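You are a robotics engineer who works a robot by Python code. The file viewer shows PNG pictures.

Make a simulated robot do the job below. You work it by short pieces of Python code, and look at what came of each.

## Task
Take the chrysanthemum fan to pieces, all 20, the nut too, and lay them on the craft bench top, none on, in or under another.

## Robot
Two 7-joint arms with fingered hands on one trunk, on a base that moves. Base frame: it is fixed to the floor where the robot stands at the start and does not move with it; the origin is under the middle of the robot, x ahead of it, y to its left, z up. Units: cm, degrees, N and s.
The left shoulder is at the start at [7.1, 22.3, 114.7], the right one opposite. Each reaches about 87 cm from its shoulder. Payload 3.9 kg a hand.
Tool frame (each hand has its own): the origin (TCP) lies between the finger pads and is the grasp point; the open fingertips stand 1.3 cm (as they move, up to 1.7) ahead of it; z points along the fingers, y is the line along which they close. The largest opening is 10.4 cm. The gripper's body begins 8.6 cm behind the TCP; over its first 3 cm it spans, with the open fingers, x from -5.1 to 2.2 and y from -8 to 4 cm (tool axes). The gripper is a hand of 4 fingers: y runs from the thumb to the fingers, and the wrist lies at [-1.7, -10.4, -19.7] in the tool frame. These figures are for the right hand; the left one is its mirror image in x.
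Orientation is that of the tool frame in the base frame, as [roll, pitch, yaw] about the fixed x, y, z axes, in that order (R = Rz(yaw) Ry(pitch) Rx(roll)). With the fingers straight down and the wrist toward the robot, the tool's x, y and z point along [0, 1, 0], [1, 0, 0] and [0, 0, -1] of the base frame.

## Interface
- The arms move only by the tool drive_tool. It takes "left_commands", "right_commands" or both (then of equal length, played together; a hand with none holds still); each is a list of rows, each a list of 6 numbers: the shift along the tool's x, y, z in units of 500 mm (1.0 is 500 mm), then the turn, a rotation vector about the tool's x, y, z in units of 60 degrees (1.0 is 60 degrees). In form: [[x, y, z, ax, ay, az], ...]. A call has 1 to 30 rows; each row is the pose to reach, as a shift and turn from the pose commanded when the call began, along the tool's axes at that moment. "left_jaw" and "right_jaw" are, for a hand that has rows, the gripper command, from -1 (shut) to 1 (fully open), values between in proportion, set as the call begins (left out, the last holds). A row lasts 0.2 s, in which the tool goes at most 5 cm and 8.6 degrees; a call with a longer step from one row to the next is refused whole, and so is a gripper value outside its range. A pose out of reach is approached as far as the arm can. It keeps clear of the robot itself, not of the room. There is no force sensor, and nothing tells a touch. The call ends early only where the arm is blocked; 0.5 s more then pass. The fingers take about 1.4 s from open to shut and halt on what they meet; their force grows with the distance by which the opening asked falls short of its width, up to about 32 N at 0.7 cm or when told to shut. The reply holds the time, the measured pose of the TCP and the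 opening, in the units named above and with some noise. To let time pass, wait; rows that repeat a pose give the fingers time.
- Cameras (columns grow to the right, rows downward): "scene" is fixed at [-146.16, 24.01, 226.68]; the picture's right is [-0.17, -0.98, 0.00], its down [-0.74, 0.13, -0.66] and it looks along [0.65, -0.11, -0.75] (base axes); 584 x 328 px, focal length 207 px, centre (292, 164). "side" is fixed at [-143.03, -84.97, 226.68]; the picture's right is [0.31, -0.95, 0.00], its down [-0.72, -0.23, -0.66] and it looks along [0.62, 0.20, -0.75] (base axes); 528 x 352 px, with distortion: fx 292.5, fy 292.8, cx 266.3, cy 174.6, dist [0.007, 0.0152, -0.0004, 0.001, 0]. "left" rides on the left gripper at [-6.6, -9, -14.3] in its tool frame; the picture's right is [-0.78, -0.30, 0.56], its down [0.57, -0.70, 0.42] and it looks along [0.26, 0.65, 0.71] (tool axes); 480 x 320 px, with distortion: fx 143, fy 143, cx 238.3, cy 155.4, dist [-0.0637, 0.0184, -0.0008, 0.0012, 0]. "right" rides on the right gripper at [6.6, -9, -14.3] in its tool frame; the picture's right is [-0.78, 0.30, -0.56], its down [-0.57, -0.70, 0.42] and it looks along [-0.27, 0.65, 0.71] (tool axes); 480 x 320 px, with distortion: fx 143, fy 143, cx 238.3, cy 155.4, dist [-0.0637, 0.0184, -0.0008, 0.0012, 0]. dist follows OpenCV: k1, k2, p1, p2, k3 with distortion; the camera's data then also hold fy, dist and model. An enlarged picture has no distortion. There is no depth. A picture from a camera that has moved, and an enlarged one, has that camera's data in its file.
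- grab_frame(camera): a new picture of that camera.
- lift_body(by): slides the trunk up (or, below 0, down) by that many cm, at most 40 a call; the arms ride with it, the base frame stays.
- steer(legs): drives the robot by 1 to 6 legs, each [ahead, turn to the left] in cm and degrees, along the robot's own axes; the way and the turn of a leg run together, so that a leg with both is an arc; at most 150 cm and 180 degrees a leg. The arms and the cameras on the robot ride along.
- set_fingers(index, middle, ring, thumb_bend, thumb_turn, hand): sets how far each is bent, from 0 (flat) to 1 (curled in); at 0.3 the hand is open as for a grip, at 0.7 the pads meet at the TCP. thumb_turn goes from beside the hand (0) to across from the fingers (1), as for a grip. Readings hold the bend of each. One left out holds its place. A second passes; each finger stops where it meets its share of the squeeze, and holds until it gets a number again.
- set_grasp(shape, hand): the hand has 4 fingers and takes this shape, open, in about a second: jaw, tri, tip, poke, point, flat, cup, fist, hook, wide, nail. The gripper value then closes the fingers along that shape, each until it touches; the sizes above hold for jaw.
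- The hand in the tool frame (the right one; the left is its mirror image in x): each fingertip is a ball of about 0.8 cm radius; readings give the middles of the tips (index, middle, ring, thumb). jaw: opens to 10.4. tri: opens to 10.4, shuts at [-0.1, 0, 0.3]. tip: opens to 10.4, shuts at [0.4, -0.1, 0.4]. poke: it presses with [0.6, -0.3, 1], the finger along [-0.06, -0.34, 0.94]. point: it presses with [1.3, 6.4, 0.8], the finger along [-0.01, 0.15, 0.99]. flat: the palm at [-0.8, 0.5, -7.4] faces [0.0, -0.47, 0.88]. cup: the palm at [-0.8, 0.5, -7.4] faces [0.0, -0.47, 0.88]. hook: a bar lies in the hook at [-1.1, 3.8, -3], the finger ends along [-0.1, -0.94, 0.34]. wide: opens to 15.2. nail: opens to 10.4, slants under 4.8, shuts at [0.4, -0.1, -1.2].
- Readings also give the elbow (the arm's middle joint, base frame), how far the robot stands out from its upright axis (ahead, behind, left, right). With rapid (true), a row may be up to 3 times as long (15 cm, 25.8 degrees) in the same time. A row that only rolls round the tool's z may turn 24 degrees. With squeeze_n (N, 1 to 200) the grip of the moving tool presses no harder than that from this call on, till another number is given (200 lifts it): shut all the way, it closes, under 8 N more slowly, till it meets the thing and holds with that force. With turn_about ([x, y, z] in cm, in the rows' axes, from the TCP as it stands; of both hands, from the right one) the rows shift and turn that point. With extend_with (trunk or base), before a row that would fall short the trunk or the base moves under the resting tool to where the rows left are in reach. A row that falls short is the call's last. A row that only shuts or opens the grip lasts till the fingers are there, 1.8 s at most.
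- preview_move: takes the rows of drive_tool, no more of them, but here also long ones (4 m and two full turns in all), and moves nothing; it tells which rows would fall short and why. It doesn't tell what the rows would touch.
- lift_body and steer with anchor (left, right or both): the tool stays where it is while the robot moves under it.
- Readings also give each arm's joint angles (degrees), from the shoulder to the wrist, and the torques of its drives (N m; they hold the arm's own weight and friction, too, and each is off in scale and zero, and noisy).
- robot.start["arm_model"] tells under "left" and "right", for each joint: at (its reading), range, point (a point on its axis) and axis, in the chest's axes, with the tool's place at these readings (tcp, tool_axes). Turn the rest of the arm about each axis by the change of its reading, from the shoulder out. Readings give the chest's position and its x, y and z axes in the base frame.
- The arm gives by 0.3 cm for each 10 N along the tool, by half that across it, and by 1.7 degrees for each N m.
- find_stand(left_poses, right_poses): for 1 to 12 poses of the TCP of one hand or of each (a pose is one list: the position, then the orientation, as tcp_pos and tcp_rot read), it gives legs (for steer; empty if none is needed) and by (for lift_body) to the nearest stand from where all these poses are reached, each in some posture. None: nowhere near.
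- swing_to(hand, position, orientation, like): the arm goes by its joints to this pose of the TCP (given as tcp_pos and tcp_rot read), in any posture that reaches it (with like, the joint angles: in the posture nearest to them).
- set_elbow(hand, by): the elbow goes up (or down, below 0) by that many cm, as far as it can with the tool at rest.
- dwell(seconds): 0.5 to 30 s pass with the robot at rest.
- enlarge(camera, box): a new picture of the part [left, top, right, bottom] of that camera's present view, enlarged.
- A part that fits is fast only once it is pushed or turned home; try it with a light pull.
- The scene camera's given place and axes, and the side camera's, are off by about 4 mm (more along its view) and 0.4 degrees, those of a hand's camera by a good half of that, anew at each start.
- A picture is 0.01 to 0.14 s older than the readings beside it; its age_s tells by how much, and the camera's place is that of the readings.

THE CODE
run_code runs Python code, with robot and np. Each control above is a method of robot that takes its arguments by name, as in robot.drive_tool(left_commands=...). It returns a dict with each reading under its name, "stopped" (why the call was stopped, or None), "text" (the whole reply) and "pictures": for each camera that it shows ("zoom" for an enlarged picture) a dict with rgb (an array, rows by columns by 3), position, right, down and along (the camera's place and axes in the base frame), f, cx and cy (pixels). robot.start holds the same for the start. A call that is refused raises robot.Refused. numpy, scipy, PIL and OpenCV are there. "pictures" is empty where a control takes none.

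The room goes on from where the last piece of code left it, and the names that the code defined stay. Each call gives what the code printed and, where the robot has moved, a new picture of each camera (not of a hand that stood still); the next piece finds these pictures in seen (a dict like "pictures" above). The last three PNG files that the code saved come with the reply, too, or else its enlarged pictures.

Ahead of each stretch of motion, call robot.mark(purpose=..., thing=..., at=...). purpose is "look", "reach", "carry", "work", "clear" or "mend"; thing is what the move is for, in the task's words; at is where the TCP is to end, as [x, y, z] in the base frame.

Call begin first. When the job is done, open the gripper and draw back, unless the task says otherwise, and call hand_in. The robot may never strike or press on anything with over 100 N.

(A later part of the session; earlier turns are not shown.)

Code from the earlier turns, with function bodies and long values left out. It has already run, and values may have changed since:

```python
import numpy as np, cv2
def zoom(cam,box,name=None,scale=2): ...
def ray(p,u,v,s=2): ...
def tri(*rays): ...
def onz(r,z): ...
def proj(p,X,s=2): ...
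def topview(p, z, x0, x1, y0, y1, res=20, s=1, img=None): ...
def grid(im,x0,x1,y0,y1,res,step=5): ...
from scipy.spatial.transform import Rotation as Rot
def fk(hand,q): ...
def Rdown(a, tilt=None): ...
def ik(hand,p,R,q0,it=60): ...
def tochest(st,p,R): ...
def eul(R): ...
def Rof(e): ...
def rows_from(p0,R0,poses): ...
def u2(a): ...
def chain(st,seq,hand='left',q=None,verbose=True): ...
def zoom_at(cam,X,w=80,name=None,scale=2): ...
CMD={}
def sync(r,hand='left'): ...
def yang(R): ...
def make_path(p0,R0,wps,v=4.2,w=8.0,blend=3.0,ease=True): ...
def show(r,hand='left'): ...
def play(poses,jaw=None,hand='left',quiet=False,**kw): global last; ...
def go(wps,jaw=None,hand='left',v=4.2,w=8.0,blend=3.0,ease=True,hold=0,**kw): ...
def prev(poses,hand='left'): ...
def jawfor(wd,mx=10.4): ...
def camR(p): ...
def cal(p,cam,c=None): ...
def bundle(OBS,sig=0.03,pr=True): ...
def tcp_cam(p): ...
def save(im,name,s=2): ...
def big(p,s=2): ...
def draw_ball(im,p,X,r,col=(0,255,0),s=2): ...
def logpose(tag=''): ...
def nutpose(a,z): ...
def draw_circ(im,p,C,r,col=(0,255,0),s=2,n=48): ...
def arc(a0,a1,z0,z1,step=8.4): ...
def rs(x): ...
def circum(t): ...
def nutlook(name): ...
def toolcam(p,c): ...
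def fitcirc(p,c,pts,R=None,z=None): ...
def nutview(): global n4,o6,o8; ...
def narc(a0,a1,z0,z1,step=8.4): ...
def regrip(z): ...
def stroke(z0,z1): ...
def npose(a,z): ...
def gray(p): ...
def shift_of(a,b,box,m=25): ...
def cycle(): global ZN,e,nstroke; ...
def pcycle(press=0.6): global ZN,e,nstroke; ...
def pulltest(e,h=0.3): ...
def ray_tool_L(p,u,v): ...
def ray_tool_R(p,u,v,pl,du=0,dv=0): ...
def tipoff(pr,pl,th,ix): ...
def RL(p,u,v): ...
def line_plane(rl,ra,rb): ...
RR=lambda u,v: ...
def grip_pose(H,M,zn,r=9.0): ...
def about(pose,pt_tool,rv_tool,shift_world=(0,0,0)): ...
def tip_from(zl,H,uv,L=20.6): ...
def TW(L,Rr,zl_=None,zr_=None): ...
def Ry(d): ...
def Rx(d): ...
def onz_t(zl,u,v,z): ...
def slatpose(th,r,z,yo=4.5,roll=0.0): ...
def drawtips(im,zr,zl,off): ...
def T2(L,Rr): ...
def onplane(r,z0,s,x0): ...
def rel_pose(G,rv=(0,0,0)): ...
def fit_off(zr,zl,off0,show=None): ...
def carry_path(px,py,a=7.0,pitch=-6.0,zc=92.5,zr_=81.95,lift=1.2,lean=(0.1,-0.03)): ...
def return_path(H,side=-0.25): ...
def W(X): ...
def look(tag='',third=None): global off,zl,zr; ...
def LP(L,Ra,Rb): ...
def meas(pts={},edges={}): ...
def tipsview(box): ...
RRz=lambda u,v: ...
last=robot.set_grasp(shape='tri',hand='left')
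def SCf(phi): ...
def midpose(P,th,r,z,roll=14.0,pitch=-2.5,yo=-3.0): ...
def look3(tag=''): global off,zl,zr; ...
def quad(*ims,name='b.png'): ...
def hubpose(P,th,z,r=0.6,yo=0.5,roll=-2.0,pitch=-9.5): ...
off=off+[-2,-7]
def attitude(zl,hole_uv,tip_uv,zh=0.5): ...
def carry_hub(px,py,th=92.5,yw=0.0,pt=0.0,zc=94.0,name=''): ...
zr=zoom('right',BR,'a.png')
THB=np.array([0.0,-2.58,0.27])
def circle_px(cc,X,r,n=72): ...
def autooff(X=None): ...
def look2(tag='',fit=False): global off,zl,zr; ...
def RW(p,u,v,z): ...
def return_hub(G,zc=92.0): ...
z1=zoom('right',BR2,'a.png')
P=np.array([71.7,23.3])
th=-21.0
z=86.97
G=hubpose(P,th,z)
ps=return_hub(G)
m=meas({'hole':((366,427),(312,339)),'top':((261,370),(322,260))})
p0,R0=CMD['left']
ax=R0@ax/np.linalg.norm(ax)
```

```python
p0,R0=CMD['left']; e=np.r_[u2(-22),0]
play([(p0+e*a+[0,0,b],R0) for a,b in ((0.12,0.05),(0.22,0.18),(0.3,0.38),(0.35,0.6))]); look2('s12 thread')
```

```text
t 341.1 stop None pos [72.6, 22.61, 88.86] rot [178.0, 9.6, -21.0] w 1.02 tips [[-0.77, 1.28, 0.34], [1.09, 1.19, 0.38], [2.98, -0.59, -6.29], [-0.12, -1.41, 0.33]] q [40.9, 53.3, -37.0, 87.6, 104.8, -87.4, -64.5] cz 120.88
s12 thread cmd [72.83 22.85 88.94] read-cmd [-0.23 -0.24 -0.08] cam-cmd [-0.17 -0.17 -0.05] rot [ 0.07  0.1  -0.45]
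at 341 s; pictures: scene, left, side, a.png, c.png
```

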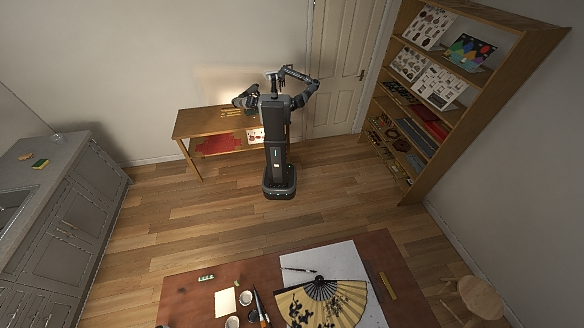

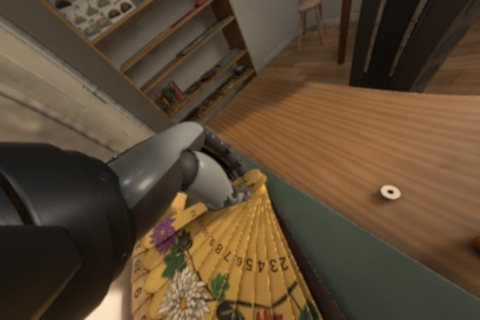

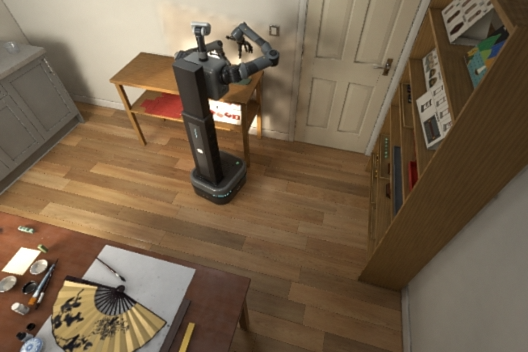

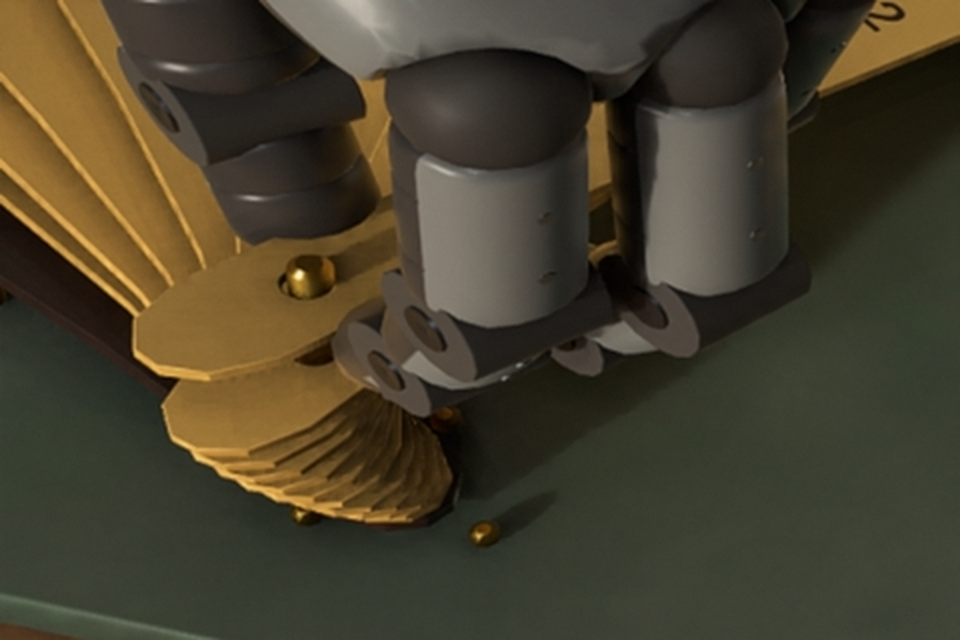

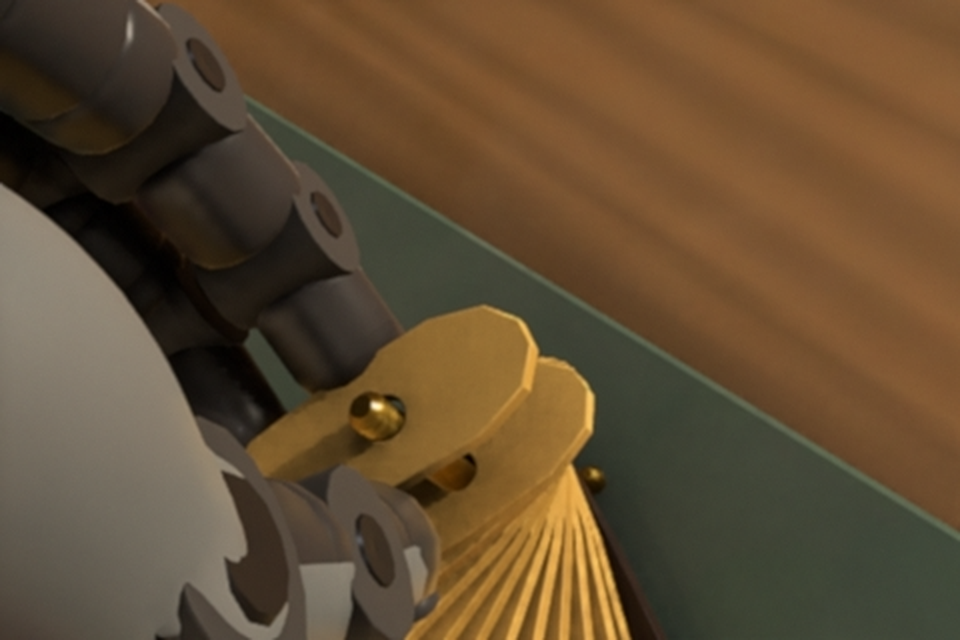

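```python
p0,R0=CMD['left']; e=np.r_[u2(-21),0]
ps=[(p0+[0,0,0.3],R0),(p0+[0,0,0.7]-e*0.03,R0),(p0+[0,0,1.15]-e*0.2,R0)]
q=ps[-1]
ps+=[about(q,[0,0,0.5],[0,2.5,0],[0,0,0.4]-e*0.25),about(q,[0,0,0.5],[0,5,0],[0,0,0.9]-e*0.35),about(q,[0,0,0.5],[0,6.5,0],[0,0,1.4]-e*0.35)]
print([(p+R@[20,0,0.5]).round(1) for p,R in ps])
play(ps,squeeze_n=10); look2('s12 off'); zl2=zoom('left',[130,150,310,270],'c.png'); z2=zoom('right',[40,80,220,200],'b.png')
```

```text
[array([91.2, 16. , 85.5]), array([91.2, 16. , 85.9]), array([91. , 16. , 86.3]), array([90.9, 16.1, 87.6]), array([90.9, 16.1, 88.9]), array([91. , 16.1, 90. ])]
t 342.8 stop None pos [72.15, 22.75, 91.39] rot [178.0, 2.7, -20.4] w 0.0 tips [[-0.74, 0.52, 0.37], [1.07, 0.44, 0.47], [2.98, -0.68, -5.38], [-0.05, -0.69, 0.31]] q [37.8, 59.5, -34.0, 97.2, 105.8, -82.2, -64.0] cz 120.73
s12 off cmd [72.27 23.06 91.5 ] read-cmd [-0.12 -0.31 -0.11] cam-cmd [ 0.03 -0.3   0.02] rot [-0.13 -0.21 -0.13]
at 343 s; pictures: scene, left, side, a.png, c.png, b.png
```

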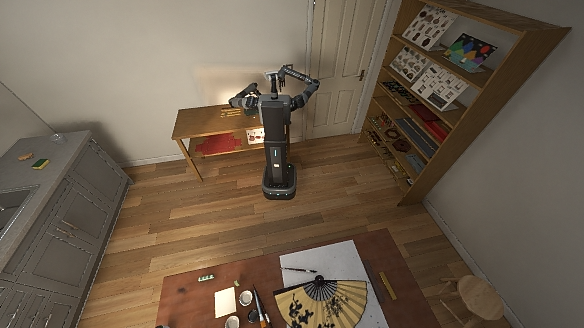

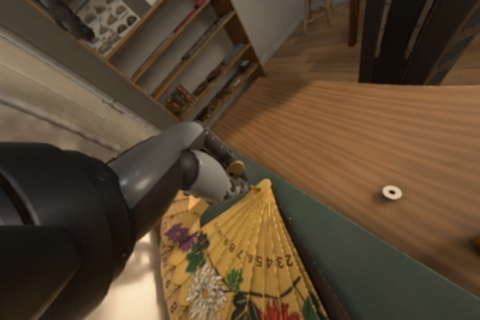

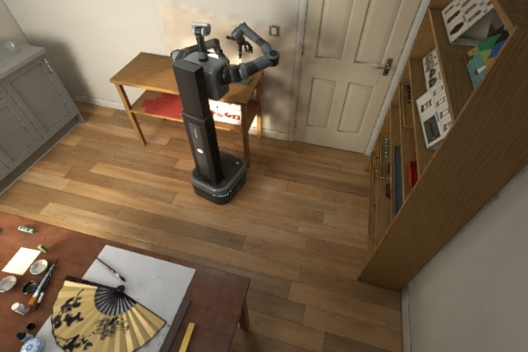

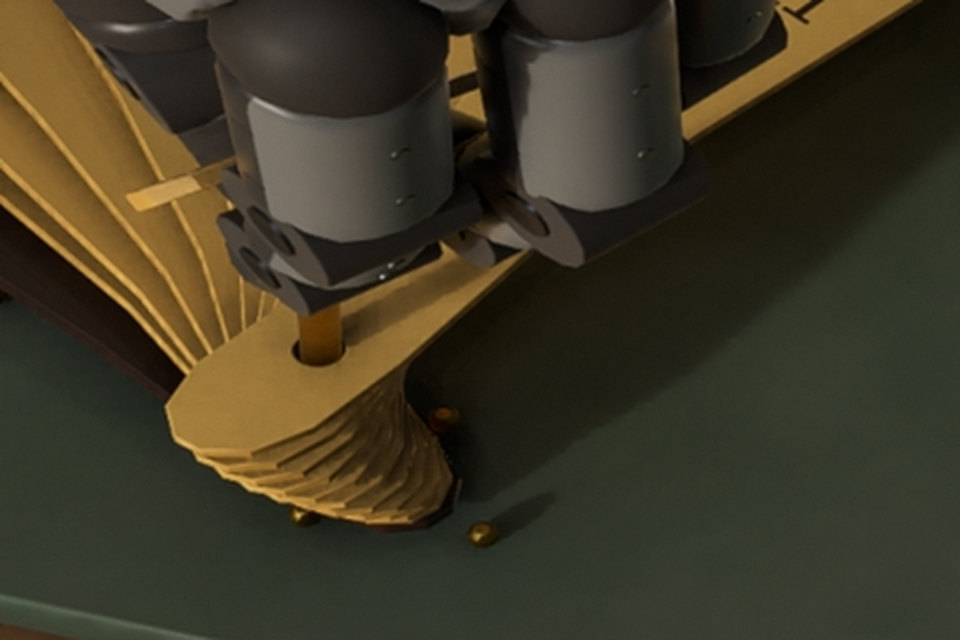

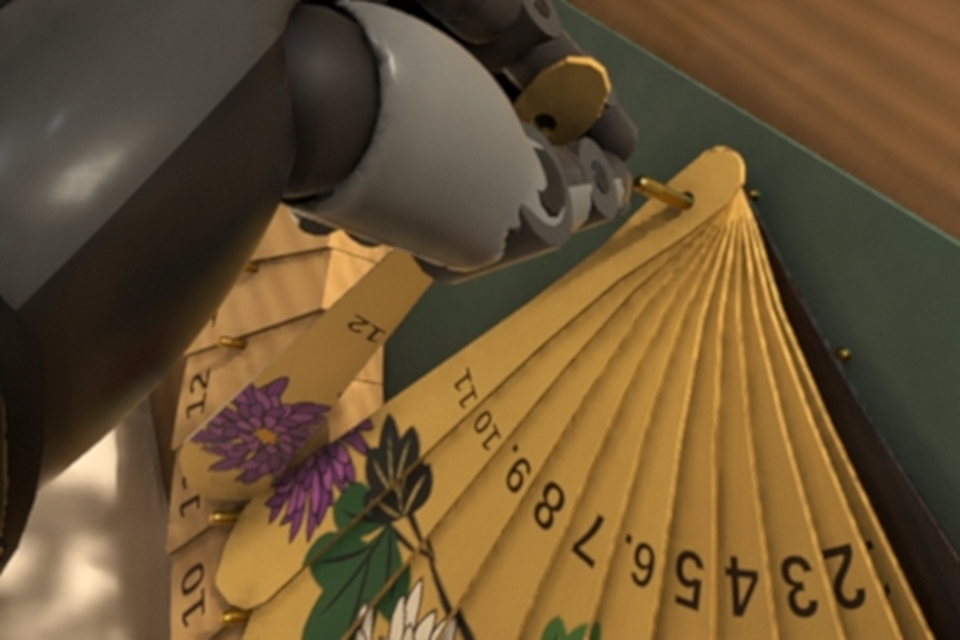

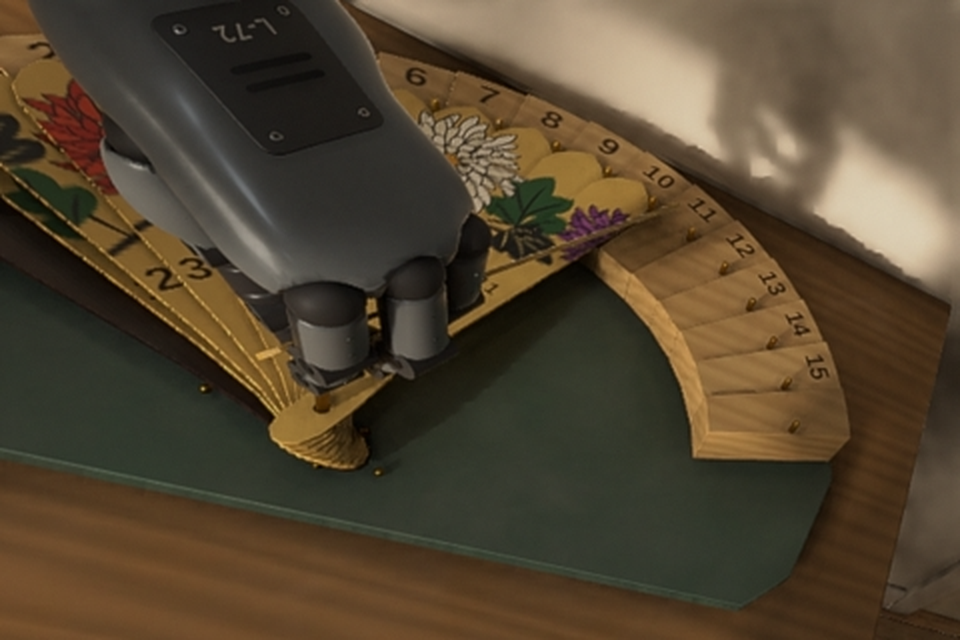

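```python
za=zoom('left',[210,150,270,190],'a.png'); zb=zoom('right',[110,95,185,145],'b.png'); zc=zoom('left',[145,200,220,270],'c.png')
for z_ in (za,zb,zc): print(z_['rgb'].shape,z_['f'])
print(last['text'])
```

```text
(320, 480, 3) 1136.5
(320, 480, 3) 844.9
(320, 480, 3) 600.6
clock: 342.8
left_tcp_pos: [72.15, 22.75, 91.39]
left_tcp_rot: [178.0, 2.7, -20.4]
left_gripper_width: 0.0
left_shape: tri
left_bend: [0.7, 0.71, 0.95, 0.7, 1.0]
left_fingertips: [[-0.74, 0.52, 0.37], [1.07, 0.44, 0.47], [2.98, -0.68, -5.38], [-0.05, -0.69, 0.31]]
left_joint angles: [37.8, 59.5, -34.0, 97.2, 105.8, -82.2, -64.0]
left_joint torques: [13.32, 6.42, 11.97, 1.35, -0.13, 0.24, -0.07]
left_elbow: [48.69, 51.82, 110.74]
right_tcp_pos: [65.5, 0.77, 112.84]
right_tcp_rot: [180.0, 0.0, 78.4]
right_gripper_width: 10.38
right_shape: jaw
right_bend: [0.3, 0.3, 0.3, 0.3, 0.98]
right_fingertips: [[1.22, 5.87, 0.22], [-1.12, 5.98, 0.41], [-3.49, 5.91, 0.04], [-0.05, -5.99, 0.12]]
right_joint angles: [83.9, 54.0, -53.8, 109.9, -113.8, 94.1, -110.8]
right_joint torques: [17.57, 4.7, 6.49, -2.47, -0.01, -0.32, 0.1]
right_elbow: [41.79, -29.89, 126.23]
left joints allow a turn about the tool's z of: [130.0, -200.0]
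trunk travel left (down, up): [-66.1, 27.9]
robot x, y, heading: [16.44, 13.23, -11.7]
stands out: [61.9, 24.2, 52.2, 43.6]
chest position: [16.53, 13.04, 120.73]
chest axes: [[0.9794, -0.2019, -0.0003], [0.2019, 0.9794, 0.0], [0.0003, -0.0001, 1.0]]
at 343 s; pictures: a.png, b.png, c.png
```

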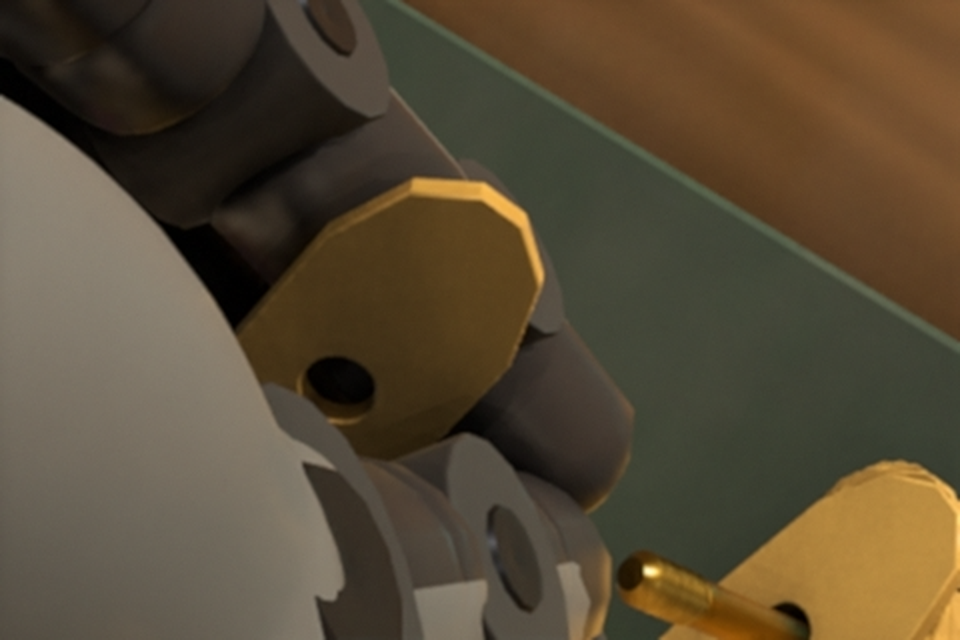

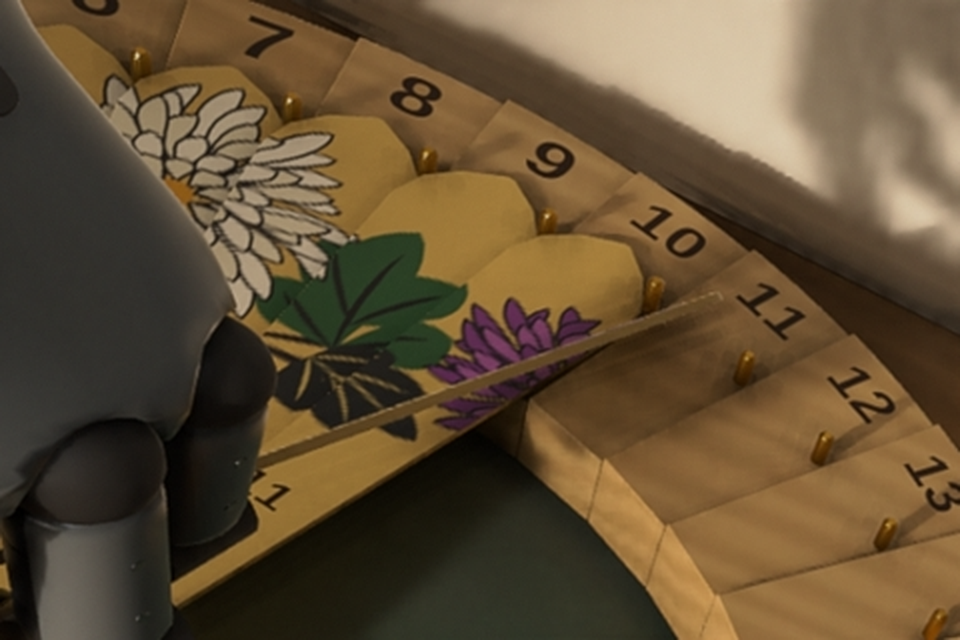

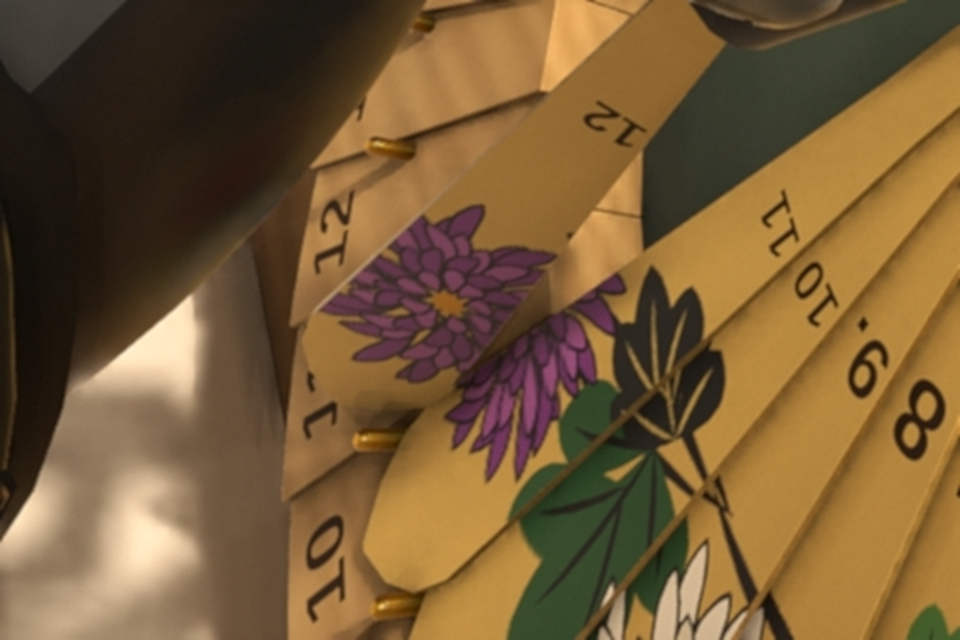

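```python
off=np.array([-10.4,15.5])
def tw(pl,uv,pr,uvr):
    k=pr['f']/1030.1
    X,e=tri(ray_tool_L(pl,*uv),ray_tool_R(pr,*uvr,pl,off[0]*k,off[1]*k)); return X,e,W(X)
print('butt',tw(za,(510,200),zr,(131,197)))
print('tip',tw(zc,(312,372),zb,(715,300)))
print('pin10 top',tw(zc,(360,440),zb,(655,282)),'pin10 foot',tw(zc,(398,440),zb,(650,306)))
print('pin11?',tw(zc,(372,147),zb,(826,435)),tw(zc,(410,150),zb,(819,460)))
print(THB)
# would a rigid lift explain the label's motion?
cc=cal(z1,'right')
Lb=RW(z1,868,45,86.9); print('label',Lb,np.linalg.norm(Lb[:2]-P))
for d in ([0,0,0],[0.08,-0.04,0.91],[0.38,-0.21,1.56],[0.08,-0.04,0.45]):
    print(d,proj(cc,Lb+np.array(d))*2 if False else proj(cc,Lb+np.array(d)),proj(cc,np.array([71.74,23.18,87.0])+np.array(d)))
```

```text
butt (array([-2.2 ,  0.47, -2.21]), [0.07, 0.07], array([70.18, 23.42, 93.84]))
tip (array([1.964e+01, 1.000e-02, 2.800e+00]), [0.01, 0.01], array([90.49, 16.22, 87.68]))
pin10 top (array([19.28, -1.46,  3.58]), [0.09, 0.09], array([90.61, 17.71, 86.87])) pin10 foot (array([19.34, -1.47,  4.53]), [0.06, 0.06], array([90.61, 17.69, 85.92]))
pin11? (array([18.93,  4.43,  3.38]), [0.13, 0.13], array([88.27, 12.31, 87.29])) (array([18.95,  4.48,  4.42]), [0.11, 0.11], array([88.2 , 12.24, 86.25]))
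[ 0.   -2.58  0.27]
label [80.21 19.95 86.9 ] 9.145632837589746
[0, 0, 0] [873.13353629  23.55931452] [319.63605641 316.7088759 ]
[0.08, -0.04, 0.91] [879.03057844  -5.09225394] [316.14591783 287.87793375]
[0.38, -0.21, 1.56] [899.87113139 -31.80886154] [337.07178542 257.89114691]
[0.08, -0.04, 0.45] [878.53843528   8.45183888] [321.49923172 301.03251997]
at 343 s; pictures: none, as the robot has not moved
```

```python
for nm,uv,zz in [('step11 in a',(527,400),86.15),('step11 in b',(603,460),86.15),('step12 in',(668,524),86.4),('pin11',(741,382),86.15),('pin10',(650,306),85.92),('pin12',(819,460),86.35)]:
    print(nm,RW(zb,*uv,zz))
print('hub pins',RW(z1,445,425,83.6),RW(z1,483,537,83.6),RW(z1,300,520,83.6))
p0,R0=CMD['left']; T=np.array([90.0,16.4,86.3])
def swing(a,dz,back,pit=0):
    Rz=Rot.from_euler('z',a,degrees=True).as_matrix(); R=Rz@R0@Ry(pit); p=T+Rz@(p0-T); e=np.r_[(T-p)[:2],0]; e/=np.linalg.norm(e)
    return p+[0,0,dz]-e*back,R
wps=[swing(9,0,0.2)+(1.6,),swing(22,-2.0,1.0,1)+(1.8,),swing(27,-5.2,1.8,3)+(1.4,),swing(27,-6.6,1.9,3)+(0.6,)]
ps=make_path(p0,R0,wps,blend=2.0,w=5); print(len(ps),prev(ps)); print([p.round(1) for p,R in ps])
```

```text
step11 in a [86.21 18.45 86.15]
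step11 in b [85.56 16.33 86.15]
step12 in [84.48 14.3  86.4 ]
pin11 [89.77 14.69 86.15]
pin10 [90.86 17.53 85.92]
pin12 [88.43 12.06 86.35]
hub pins [72.25 22.17 83.6 ] [70.7  20.73 83.6 ] [70.07 22.85 83.6 ]
11 every row is in reach
left fingertips at the last pose, as now bent (base frame): [[68.5, 13.2, 84.4], [70.2, 13.8, 84.5], [72.0, 15.1, 90.4], [69.1, 14.3, 84.6]]
[array([72. , 22.3, 91.5]), array([71.4, 20.8, 91.4]), array([71. , 19.3, 91. ]), array([70.6, 17.7, 90.3]), array([70.2, 16.3, 89.5]), array([69.9, 15.4, 88.5]), array([69.6, 14.7, 87.3]), array([69.4, 14.2, 86.3]), array([69.3, 14.1, 85.8]), array([69.3, 14.1, 85.2]), array([69.3, 14.1, 84.9])]
at 343 s; pictures: scene, side
```

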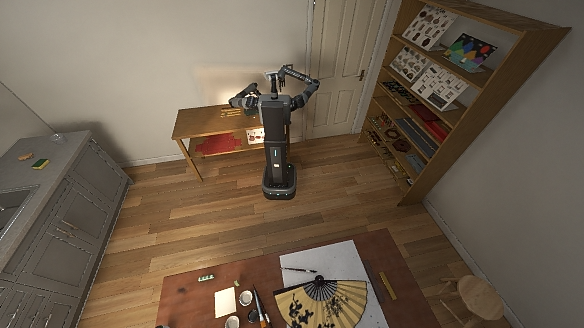

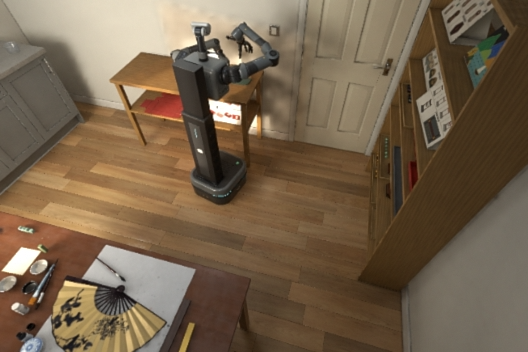

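```python
wps=[swing(9,0,0.2)+(1.6,),swing(22,-2.0,0.8,1)+(1.8,),swing(27,-5.2,1.4,3)+(1.4,),swing(27,-6.5,1.5,3)+(0.6,)]
ps=make_path(p0,R0,wps,blend=2.0,w=5)
robot.mark(purpose='mend',thing='slat 12, set down to grip anew',at=ps[-1][0].round(1).tolist())
play(ps); logpose('mend'); zl2=zoom('left',[130,140,310,260],'c.png'); z2=zoom('right',[70,90,220,190],'b.png')
```

```text
t 345.6 stop None pos [69.61, 13.77, 84.92] rot [178.1, -0.2, 6.3] w 0.0 tips [[-0.72, 0.51, 0.43], [1.12, 0.15, 0.36], [3.01, -0.47, -6.52], [0.01, -0.38, 0.22]] q [29.4, 55.1, -43.3, 111.8, 75.9, -55.2, -26.6] cz 120.73
mend cmd [69.68 14.12 85.  ] read-cmd [-0.07 -0.35 -0.08] cam-cmd [-0.04 -0.21  0.07] rot [ 0.05 -0.18 -0.44]
at 346 s; pictures: scene, left, side, c.png, b.png
```

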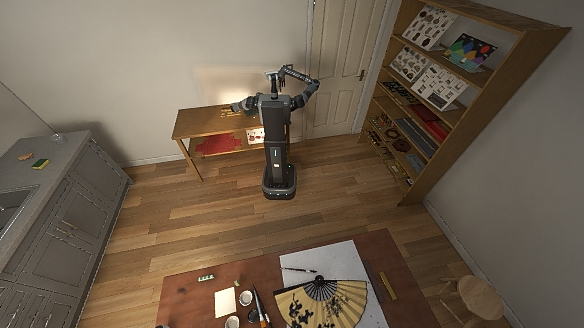

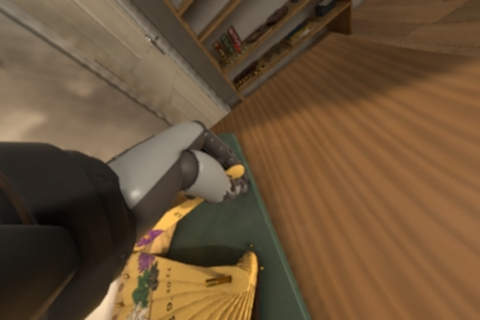

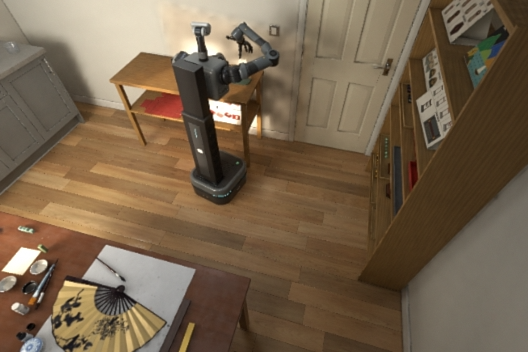

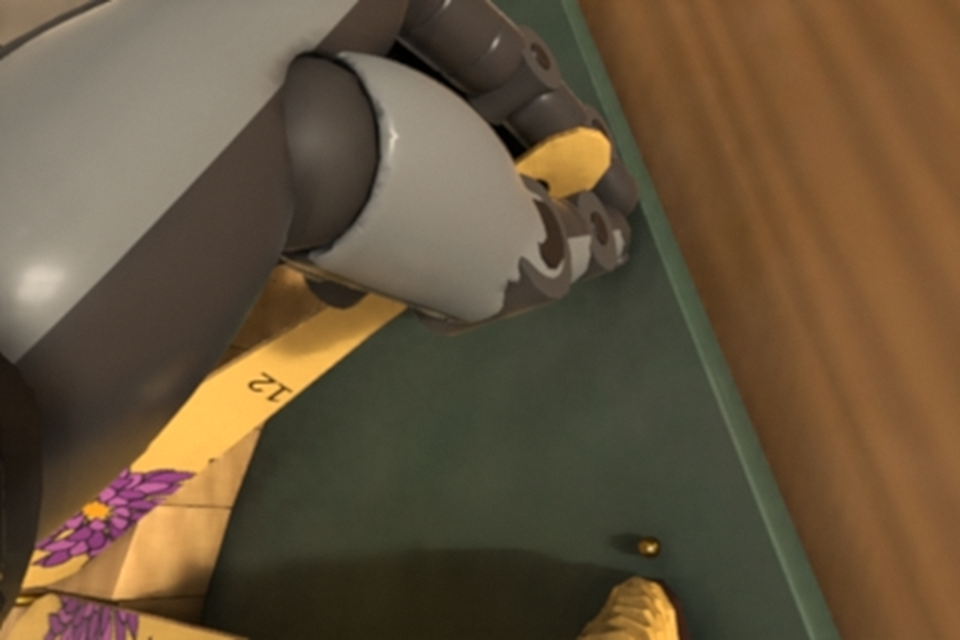

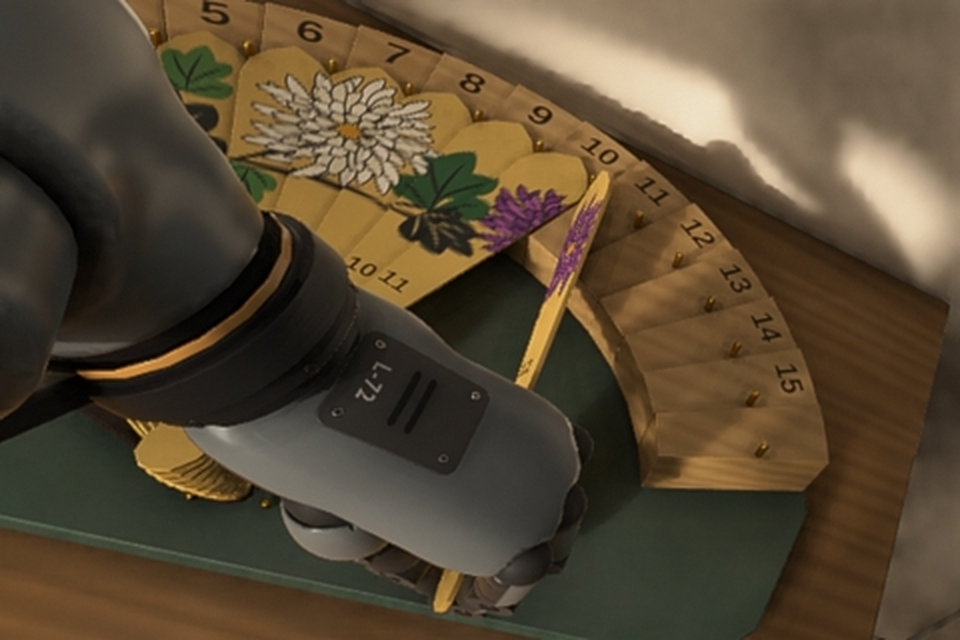

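```python
play([CMD['left']],jaw=jawfor(1.0)); play([CMD['left']],jaw=jawfor(4.0))
logpose('mend'); zl2=zoom('left',[130,140,310,260],'c.png'); z2=zoom('right',[70,90,220,190],'b.png')
```

```text
t 346.6 stop None pos [69.6, 13.79, 84.92] rot [178.1, -0.2, 6.3] w 0.89 tips [[-0.79, 1.31, 0.41], [1.16, 1.35, 0.38], [3.07, -0.7, -5.4], [-0.03, -1.37, 0.28]] q [29.4, 55.2, -43.3, 111.9, 75.9, -55.2, -26.6] cz 120.73
t 347.6 stop None pos [69.6, 13.79, 84.92] rot [178.1, -0.2, 6.3] w 3.77 tips [[-0.87, 2.81, 0.43], [1.13, 2.78, 0.48], [3.07, -0.7, -5.4], [-0.01, -2.82, 0.33]] q [29.4, 55.2, -43.3, 111.9, 75.9, -55.2, -26.6] cz 120.73
mend cmd [69.68 14.12 85.  ] read-cmd [-0.08 -0.33 -0.08] cam-cmd [-0.05 -0.2   0.07] rot [ 0.07 -0.16 -0.44]
at 348 s; pictures: scene, left, side, c.png, b.png
```

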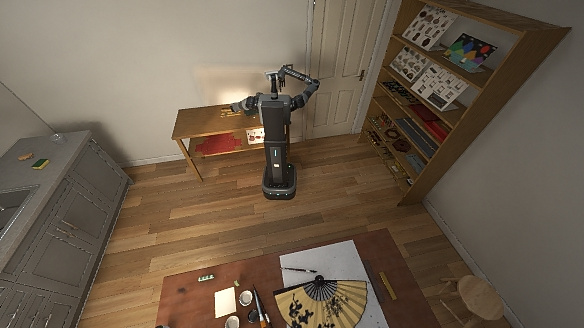

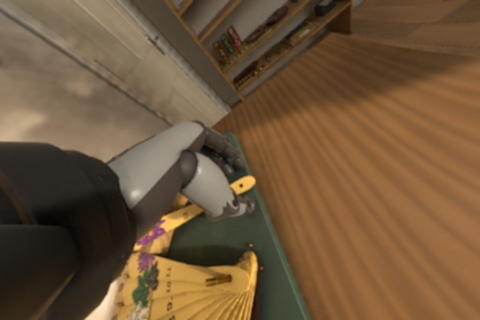

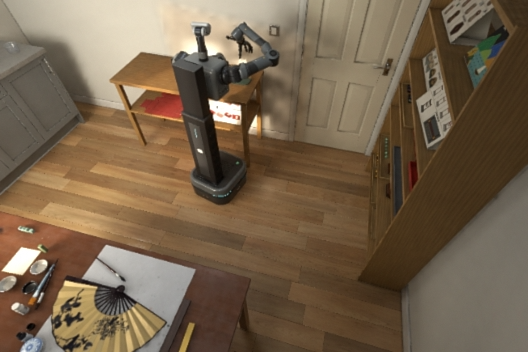

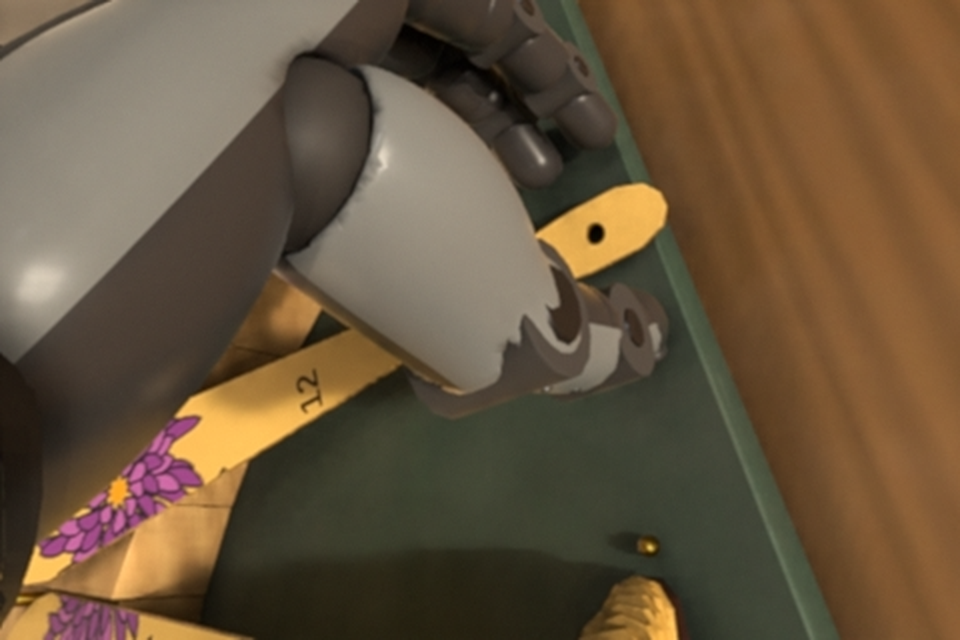

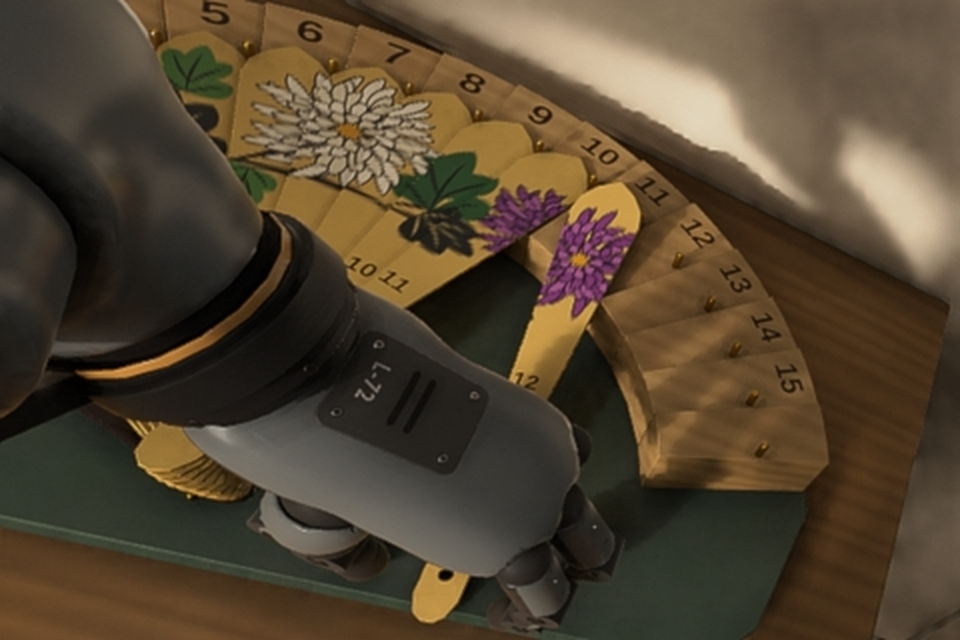

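```python
Hh=tw(zl2,(596,233),z2,(445,575)); Lb=tw(zl2,(311,391),z2,(525,381)); Fl=tw(zl2,(118,492),z2,(580,260))
print(Hh,Lb,Fl,sep='\n')
d=Fl[2]-Hh[2]; print(np.linalg.norm(d),np.degrees(np.arctan2(d[1],d[0])),np.degrees(np.arcsin(d[2]/np.linalg.norm(d))))
# edges near the label, on the slat's plane
def onplane(pl,uv,Pt,n):
    o,dd=ray_tool_L(pl,*uv); return o+dd*((Pt-o)@n)/(dd@n)
dt=Fl[0]-Hh[0]; dt/=np.linalg.norm(dt); n=np.cross(dt,CMD['left'][1].T@np.array([-np.sin(np.radians(5)),np.cos(np.radians(5)),0])); n/=np.linalg.norm(n)
for uv in [(355,329),(398,366),(200,393),(250,459),(290,353),(320,413)]:
    X=onplane(zl2,uv,Hh[0],n); print(uv,((X-Hh[0])@dt).round(2),((X-Hh[0])@np.cross(n,dt)).round(2))
```

```text
(array([0.42, 0.13, 1.32]), [0.06, 0.06], array([70.12, 14.  , 83.69]))
(array([ 9.61, -0.05, -0.18]), [0.05, 0.05], array([79.22, 15.32, 85.18]))
(array([16.43, -0.02, -1.37]), [0.01, 0.01], array([85.99, 16.14, 86.37]))
16.236345032056928 7.679760627911075 9.500823370127513
(355, 329) 7.61 -1.0
(398, 366) 6.36 0.69
(200, 393) 13.31 -1.67
(250, 459) 11.35 1.06
(290, 353) 9.92 -1.36
(320, 413) 8.96 0.83
at 348 s; pictures: none, as the robot has not moved
```

```python
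d=Fl[2]-Hh[2]; d/=np.linalg.norm(d); thm=7.2
Cm=Hh[2]+d*10.5+np.array([0.02,-0.15,0])
Rm=Rdown(thm-90)@Ry(9.0)@Rx(-1)
Gm=(Cm-Rm@np.array([0,-0.03,0.27]),Rm); print(Gm[0],Rm[:,0])
p0,R0=CMD['left']
ps=make_path(p0,R0,[(p0*0.5+Gm[0]*0.5+[0,0,0.3],Rdown(thm-90)@Ry(5)@Rx(-1),2.6),(Gm[0],Rm,1.6)],blend=2); print(len(ps),prev(ps))
robot.mark(purpose='mend',thing='slat 12, grip anew in the middle',at=Gm[0].round(1).tolist())
play(ps); logpose('mid'); zl2=zoom('left',[170,140,305,230],'c.png'); z2=zoom('right',[70,90,220,190],'b.png')
```

```text
[80.36427537 15.20354504 85.69030104] [0.97990012 0.12379017 0.15643447]
7 every row is in reach
left fingertips at the last pose, as now bent (base frame): [[79.7, 12.1, 85.1], [81.7, 12.3, 85.4], [82.2, 16.0, 91.4], [79.9, 17.7, 85.3]]
t 349.5 stop None pos [80.05, 15.21, 85.65] rot [178.8, -9.1, 6.9] w 3.83 tips [[-0.87, 2.81, 0.43], [1.14, 2.63, 0.3], [3.07, -0.7, -5.4], [-0.01, -2.82, 0.33]] q [38.3, 49.4, -43.5, 94.5, 76.1, -54.6, -38.1] cz 120.68
mid cmd [80.36 15.2  85.69] read-cmd [-0.31  0.01 -0.04] cam-cmd [-0.12  0.09 -0.01] rot [-0.18 -0.17 -0.24]
at 350 s; pictures: scene, left, side, c.png, b.png
```

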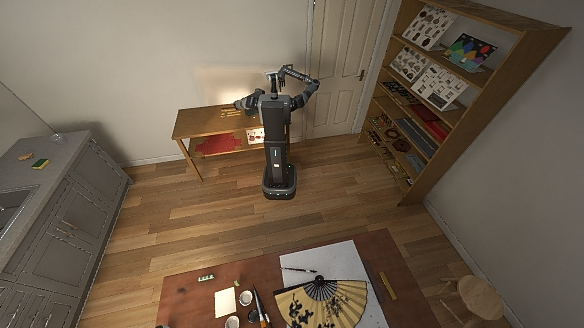

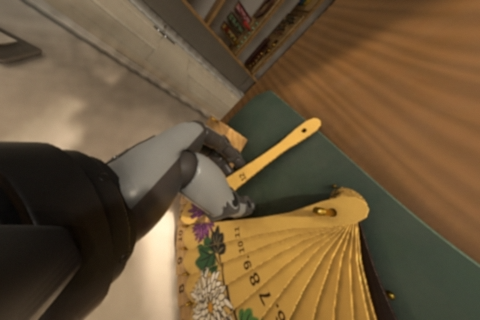

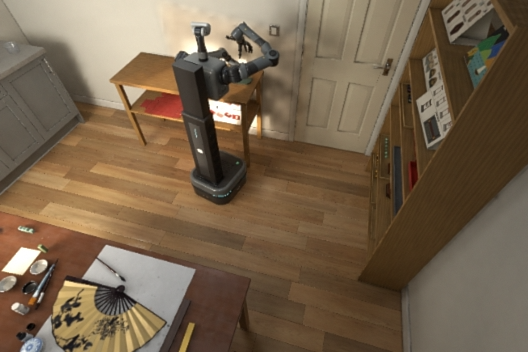

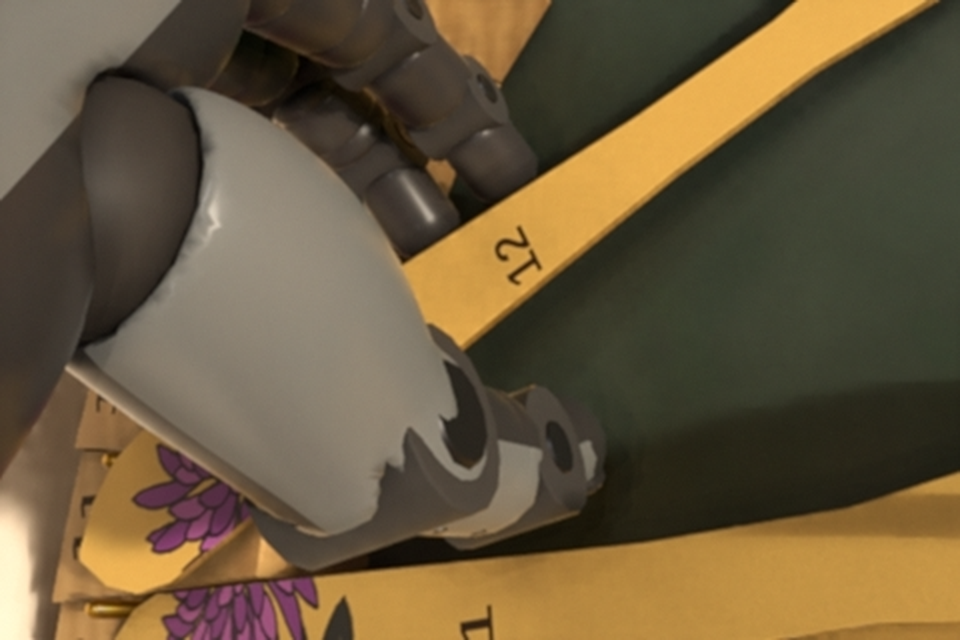

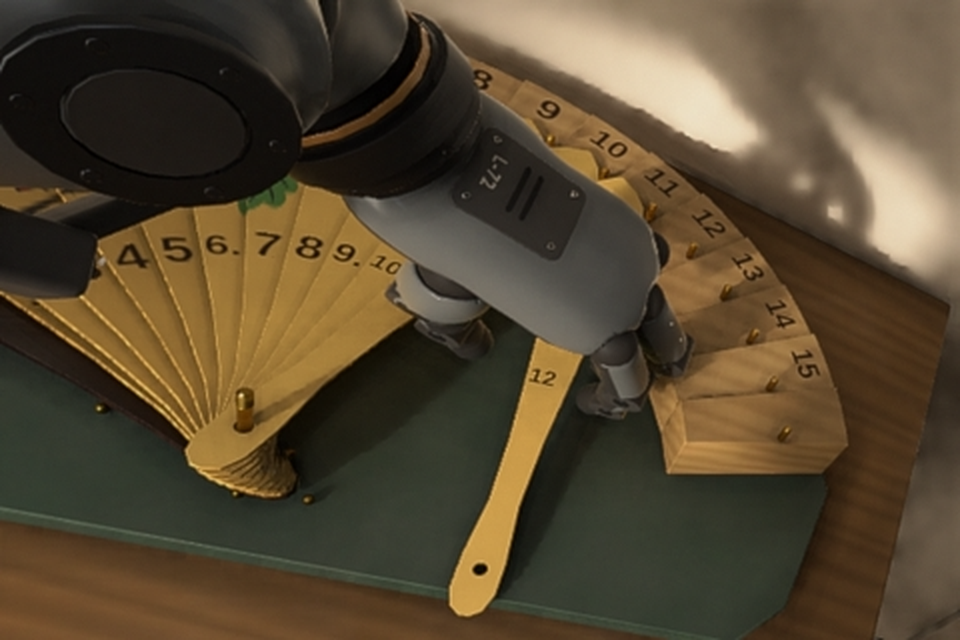

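```python
Lb2=tw(zl2,(517,257),z2,(542,377)); print('label',Lb2)
print('hole',RW(z2,480,568,83.69))
print('hub hole',RW(z2,243,427,86.77),'pin15',RW(z2,782,440,87.05),'hubpin',RW(z2,308,500,83.6),'sidepin',RW(z2,101,409,83.6))
zo=dict(z2)
print('before pin15',RW(zo,759,455,87.05),'hubpin',RW(zo,268,504,83.6))
for uv in [(400,262),(463,348),(540,178),(610,235),(640,110),(700,168)]: print(uv,onz_t(zl2,*uv,Lb2[0][2]))
z3=zoom('right',[0,60,240,220],'a.png')
```

```text
label (array([-0.6 ,  0.52,  0.38]), [0.06, 0.06], array([79.9 , 14.61, 85.23]))
hole [71.01 13.02 83.69]
hub hole [72.27 22.15 86.77] pin15 [81.02  3.72 87.05] hubpin [71.45 19.77 83.6 ] sidepin [72.21 27.05 83.6 ]
before pin15 [79.69  4.48 87.05] hubpin [70.79 20.79 83.6 ]
(400, 262) [1.74 1.96 0.38]
(463, 348) [ 0.98 -0.48  0.38]
(540, 178) [-1.69  1.71  0.38]
(610, 235) [-2.46 -0.18  0.38]
(640, 110) [-4.    1.69  0.38]
(700, 168) [-4.42 -0.05  0.38]
at 350 s; pictures: a.png
```

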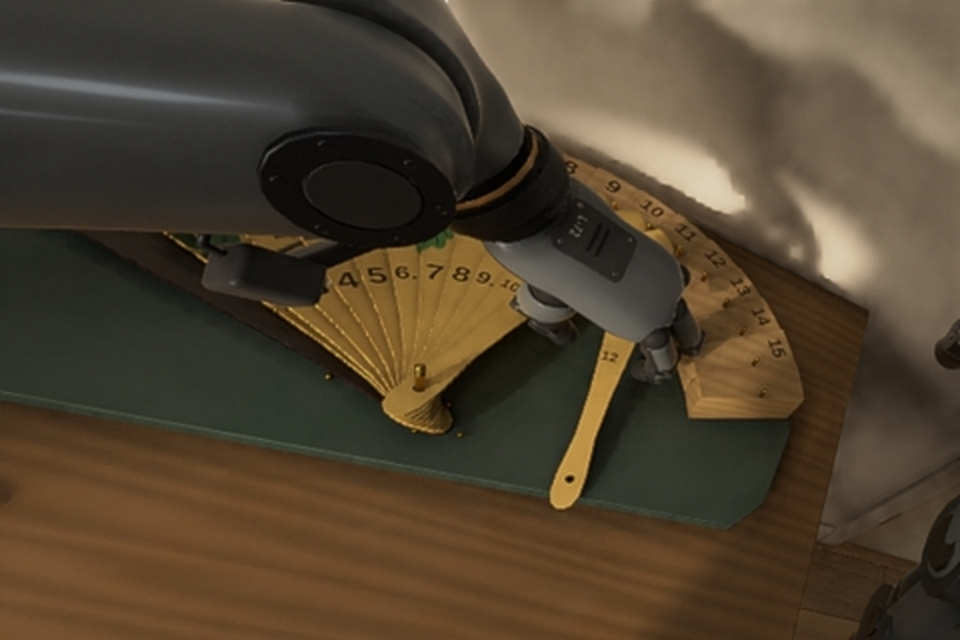

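```python
p0,R0=CMD['left']; q=(p0+[-0.3,-0.1,-0.12],R0)
play([q]); play([q],jaw=-1,squeeze_n=6)
robot.mark(purpose='carry',thing='slat 12',at=[65.2,62.9,83.7])
play([(q[0]+[-0.1,0,0.5],R0),(q[0]+[-0.3,0,1.5],R0),(q[0]+[-0.5,0,3.0],R0)])
logpose('mid'); zl2=zoom('left',[150,100,330,260],'c.png'); z2=zoom('right',[70,90,220,190],'b.png')
```

```text
t 350.2 stop None pos [80.05, 15.12, 85.46] rot [178.6, -9.4, 7.0] w 3.89 tips [[-0.87, 2.81, 0.43], [1.13, 2.76, 0.4], [3.07, -0.7, -5.4], [0.01, -2.91, 0.34]] q [38.6, 50.1, -44.5, 94.9, 76.4, -53.3, -37.8] cz 120.73
t 351.7 stop None pos [79.99, 15.01, 85.4] rot [178.9, -9.1, 6.9] w 0.01 tips [[-0.73, 0.41, 0.5], [1.16, 0.71, 0.39], [3.07, -0.7, -5.4], [0.04, -1.06, 0.25]] q [38.7, 50.0, -44.7, 94.9, 76.3, -53.5, -37.5] cz 120.73
t 352.9 stop None pos [79.48, 14.87, 88.49] rot [178.9, -9.2, 6.9] w 0.01 tips [[-0.66, 0.31, 0.4], [1.16, 0.36, 0.33], [3.0, -0.58, -6.35], [-0.04, -0.64, 0.34]] q [39.4, 52.3, -43.0, 99.1, 76.7, -55.9, -34.4] cz 120.73
mid cmd [79.56 15.1  88.57] read-cmd [-0.08 -0.23 -0.08] cam-cmd [-0.08 -0.2   0.01] rot [-0.17 -0.12 -0.13]
at 353 s; pictures: scene, left, side, c.png, b.png
```

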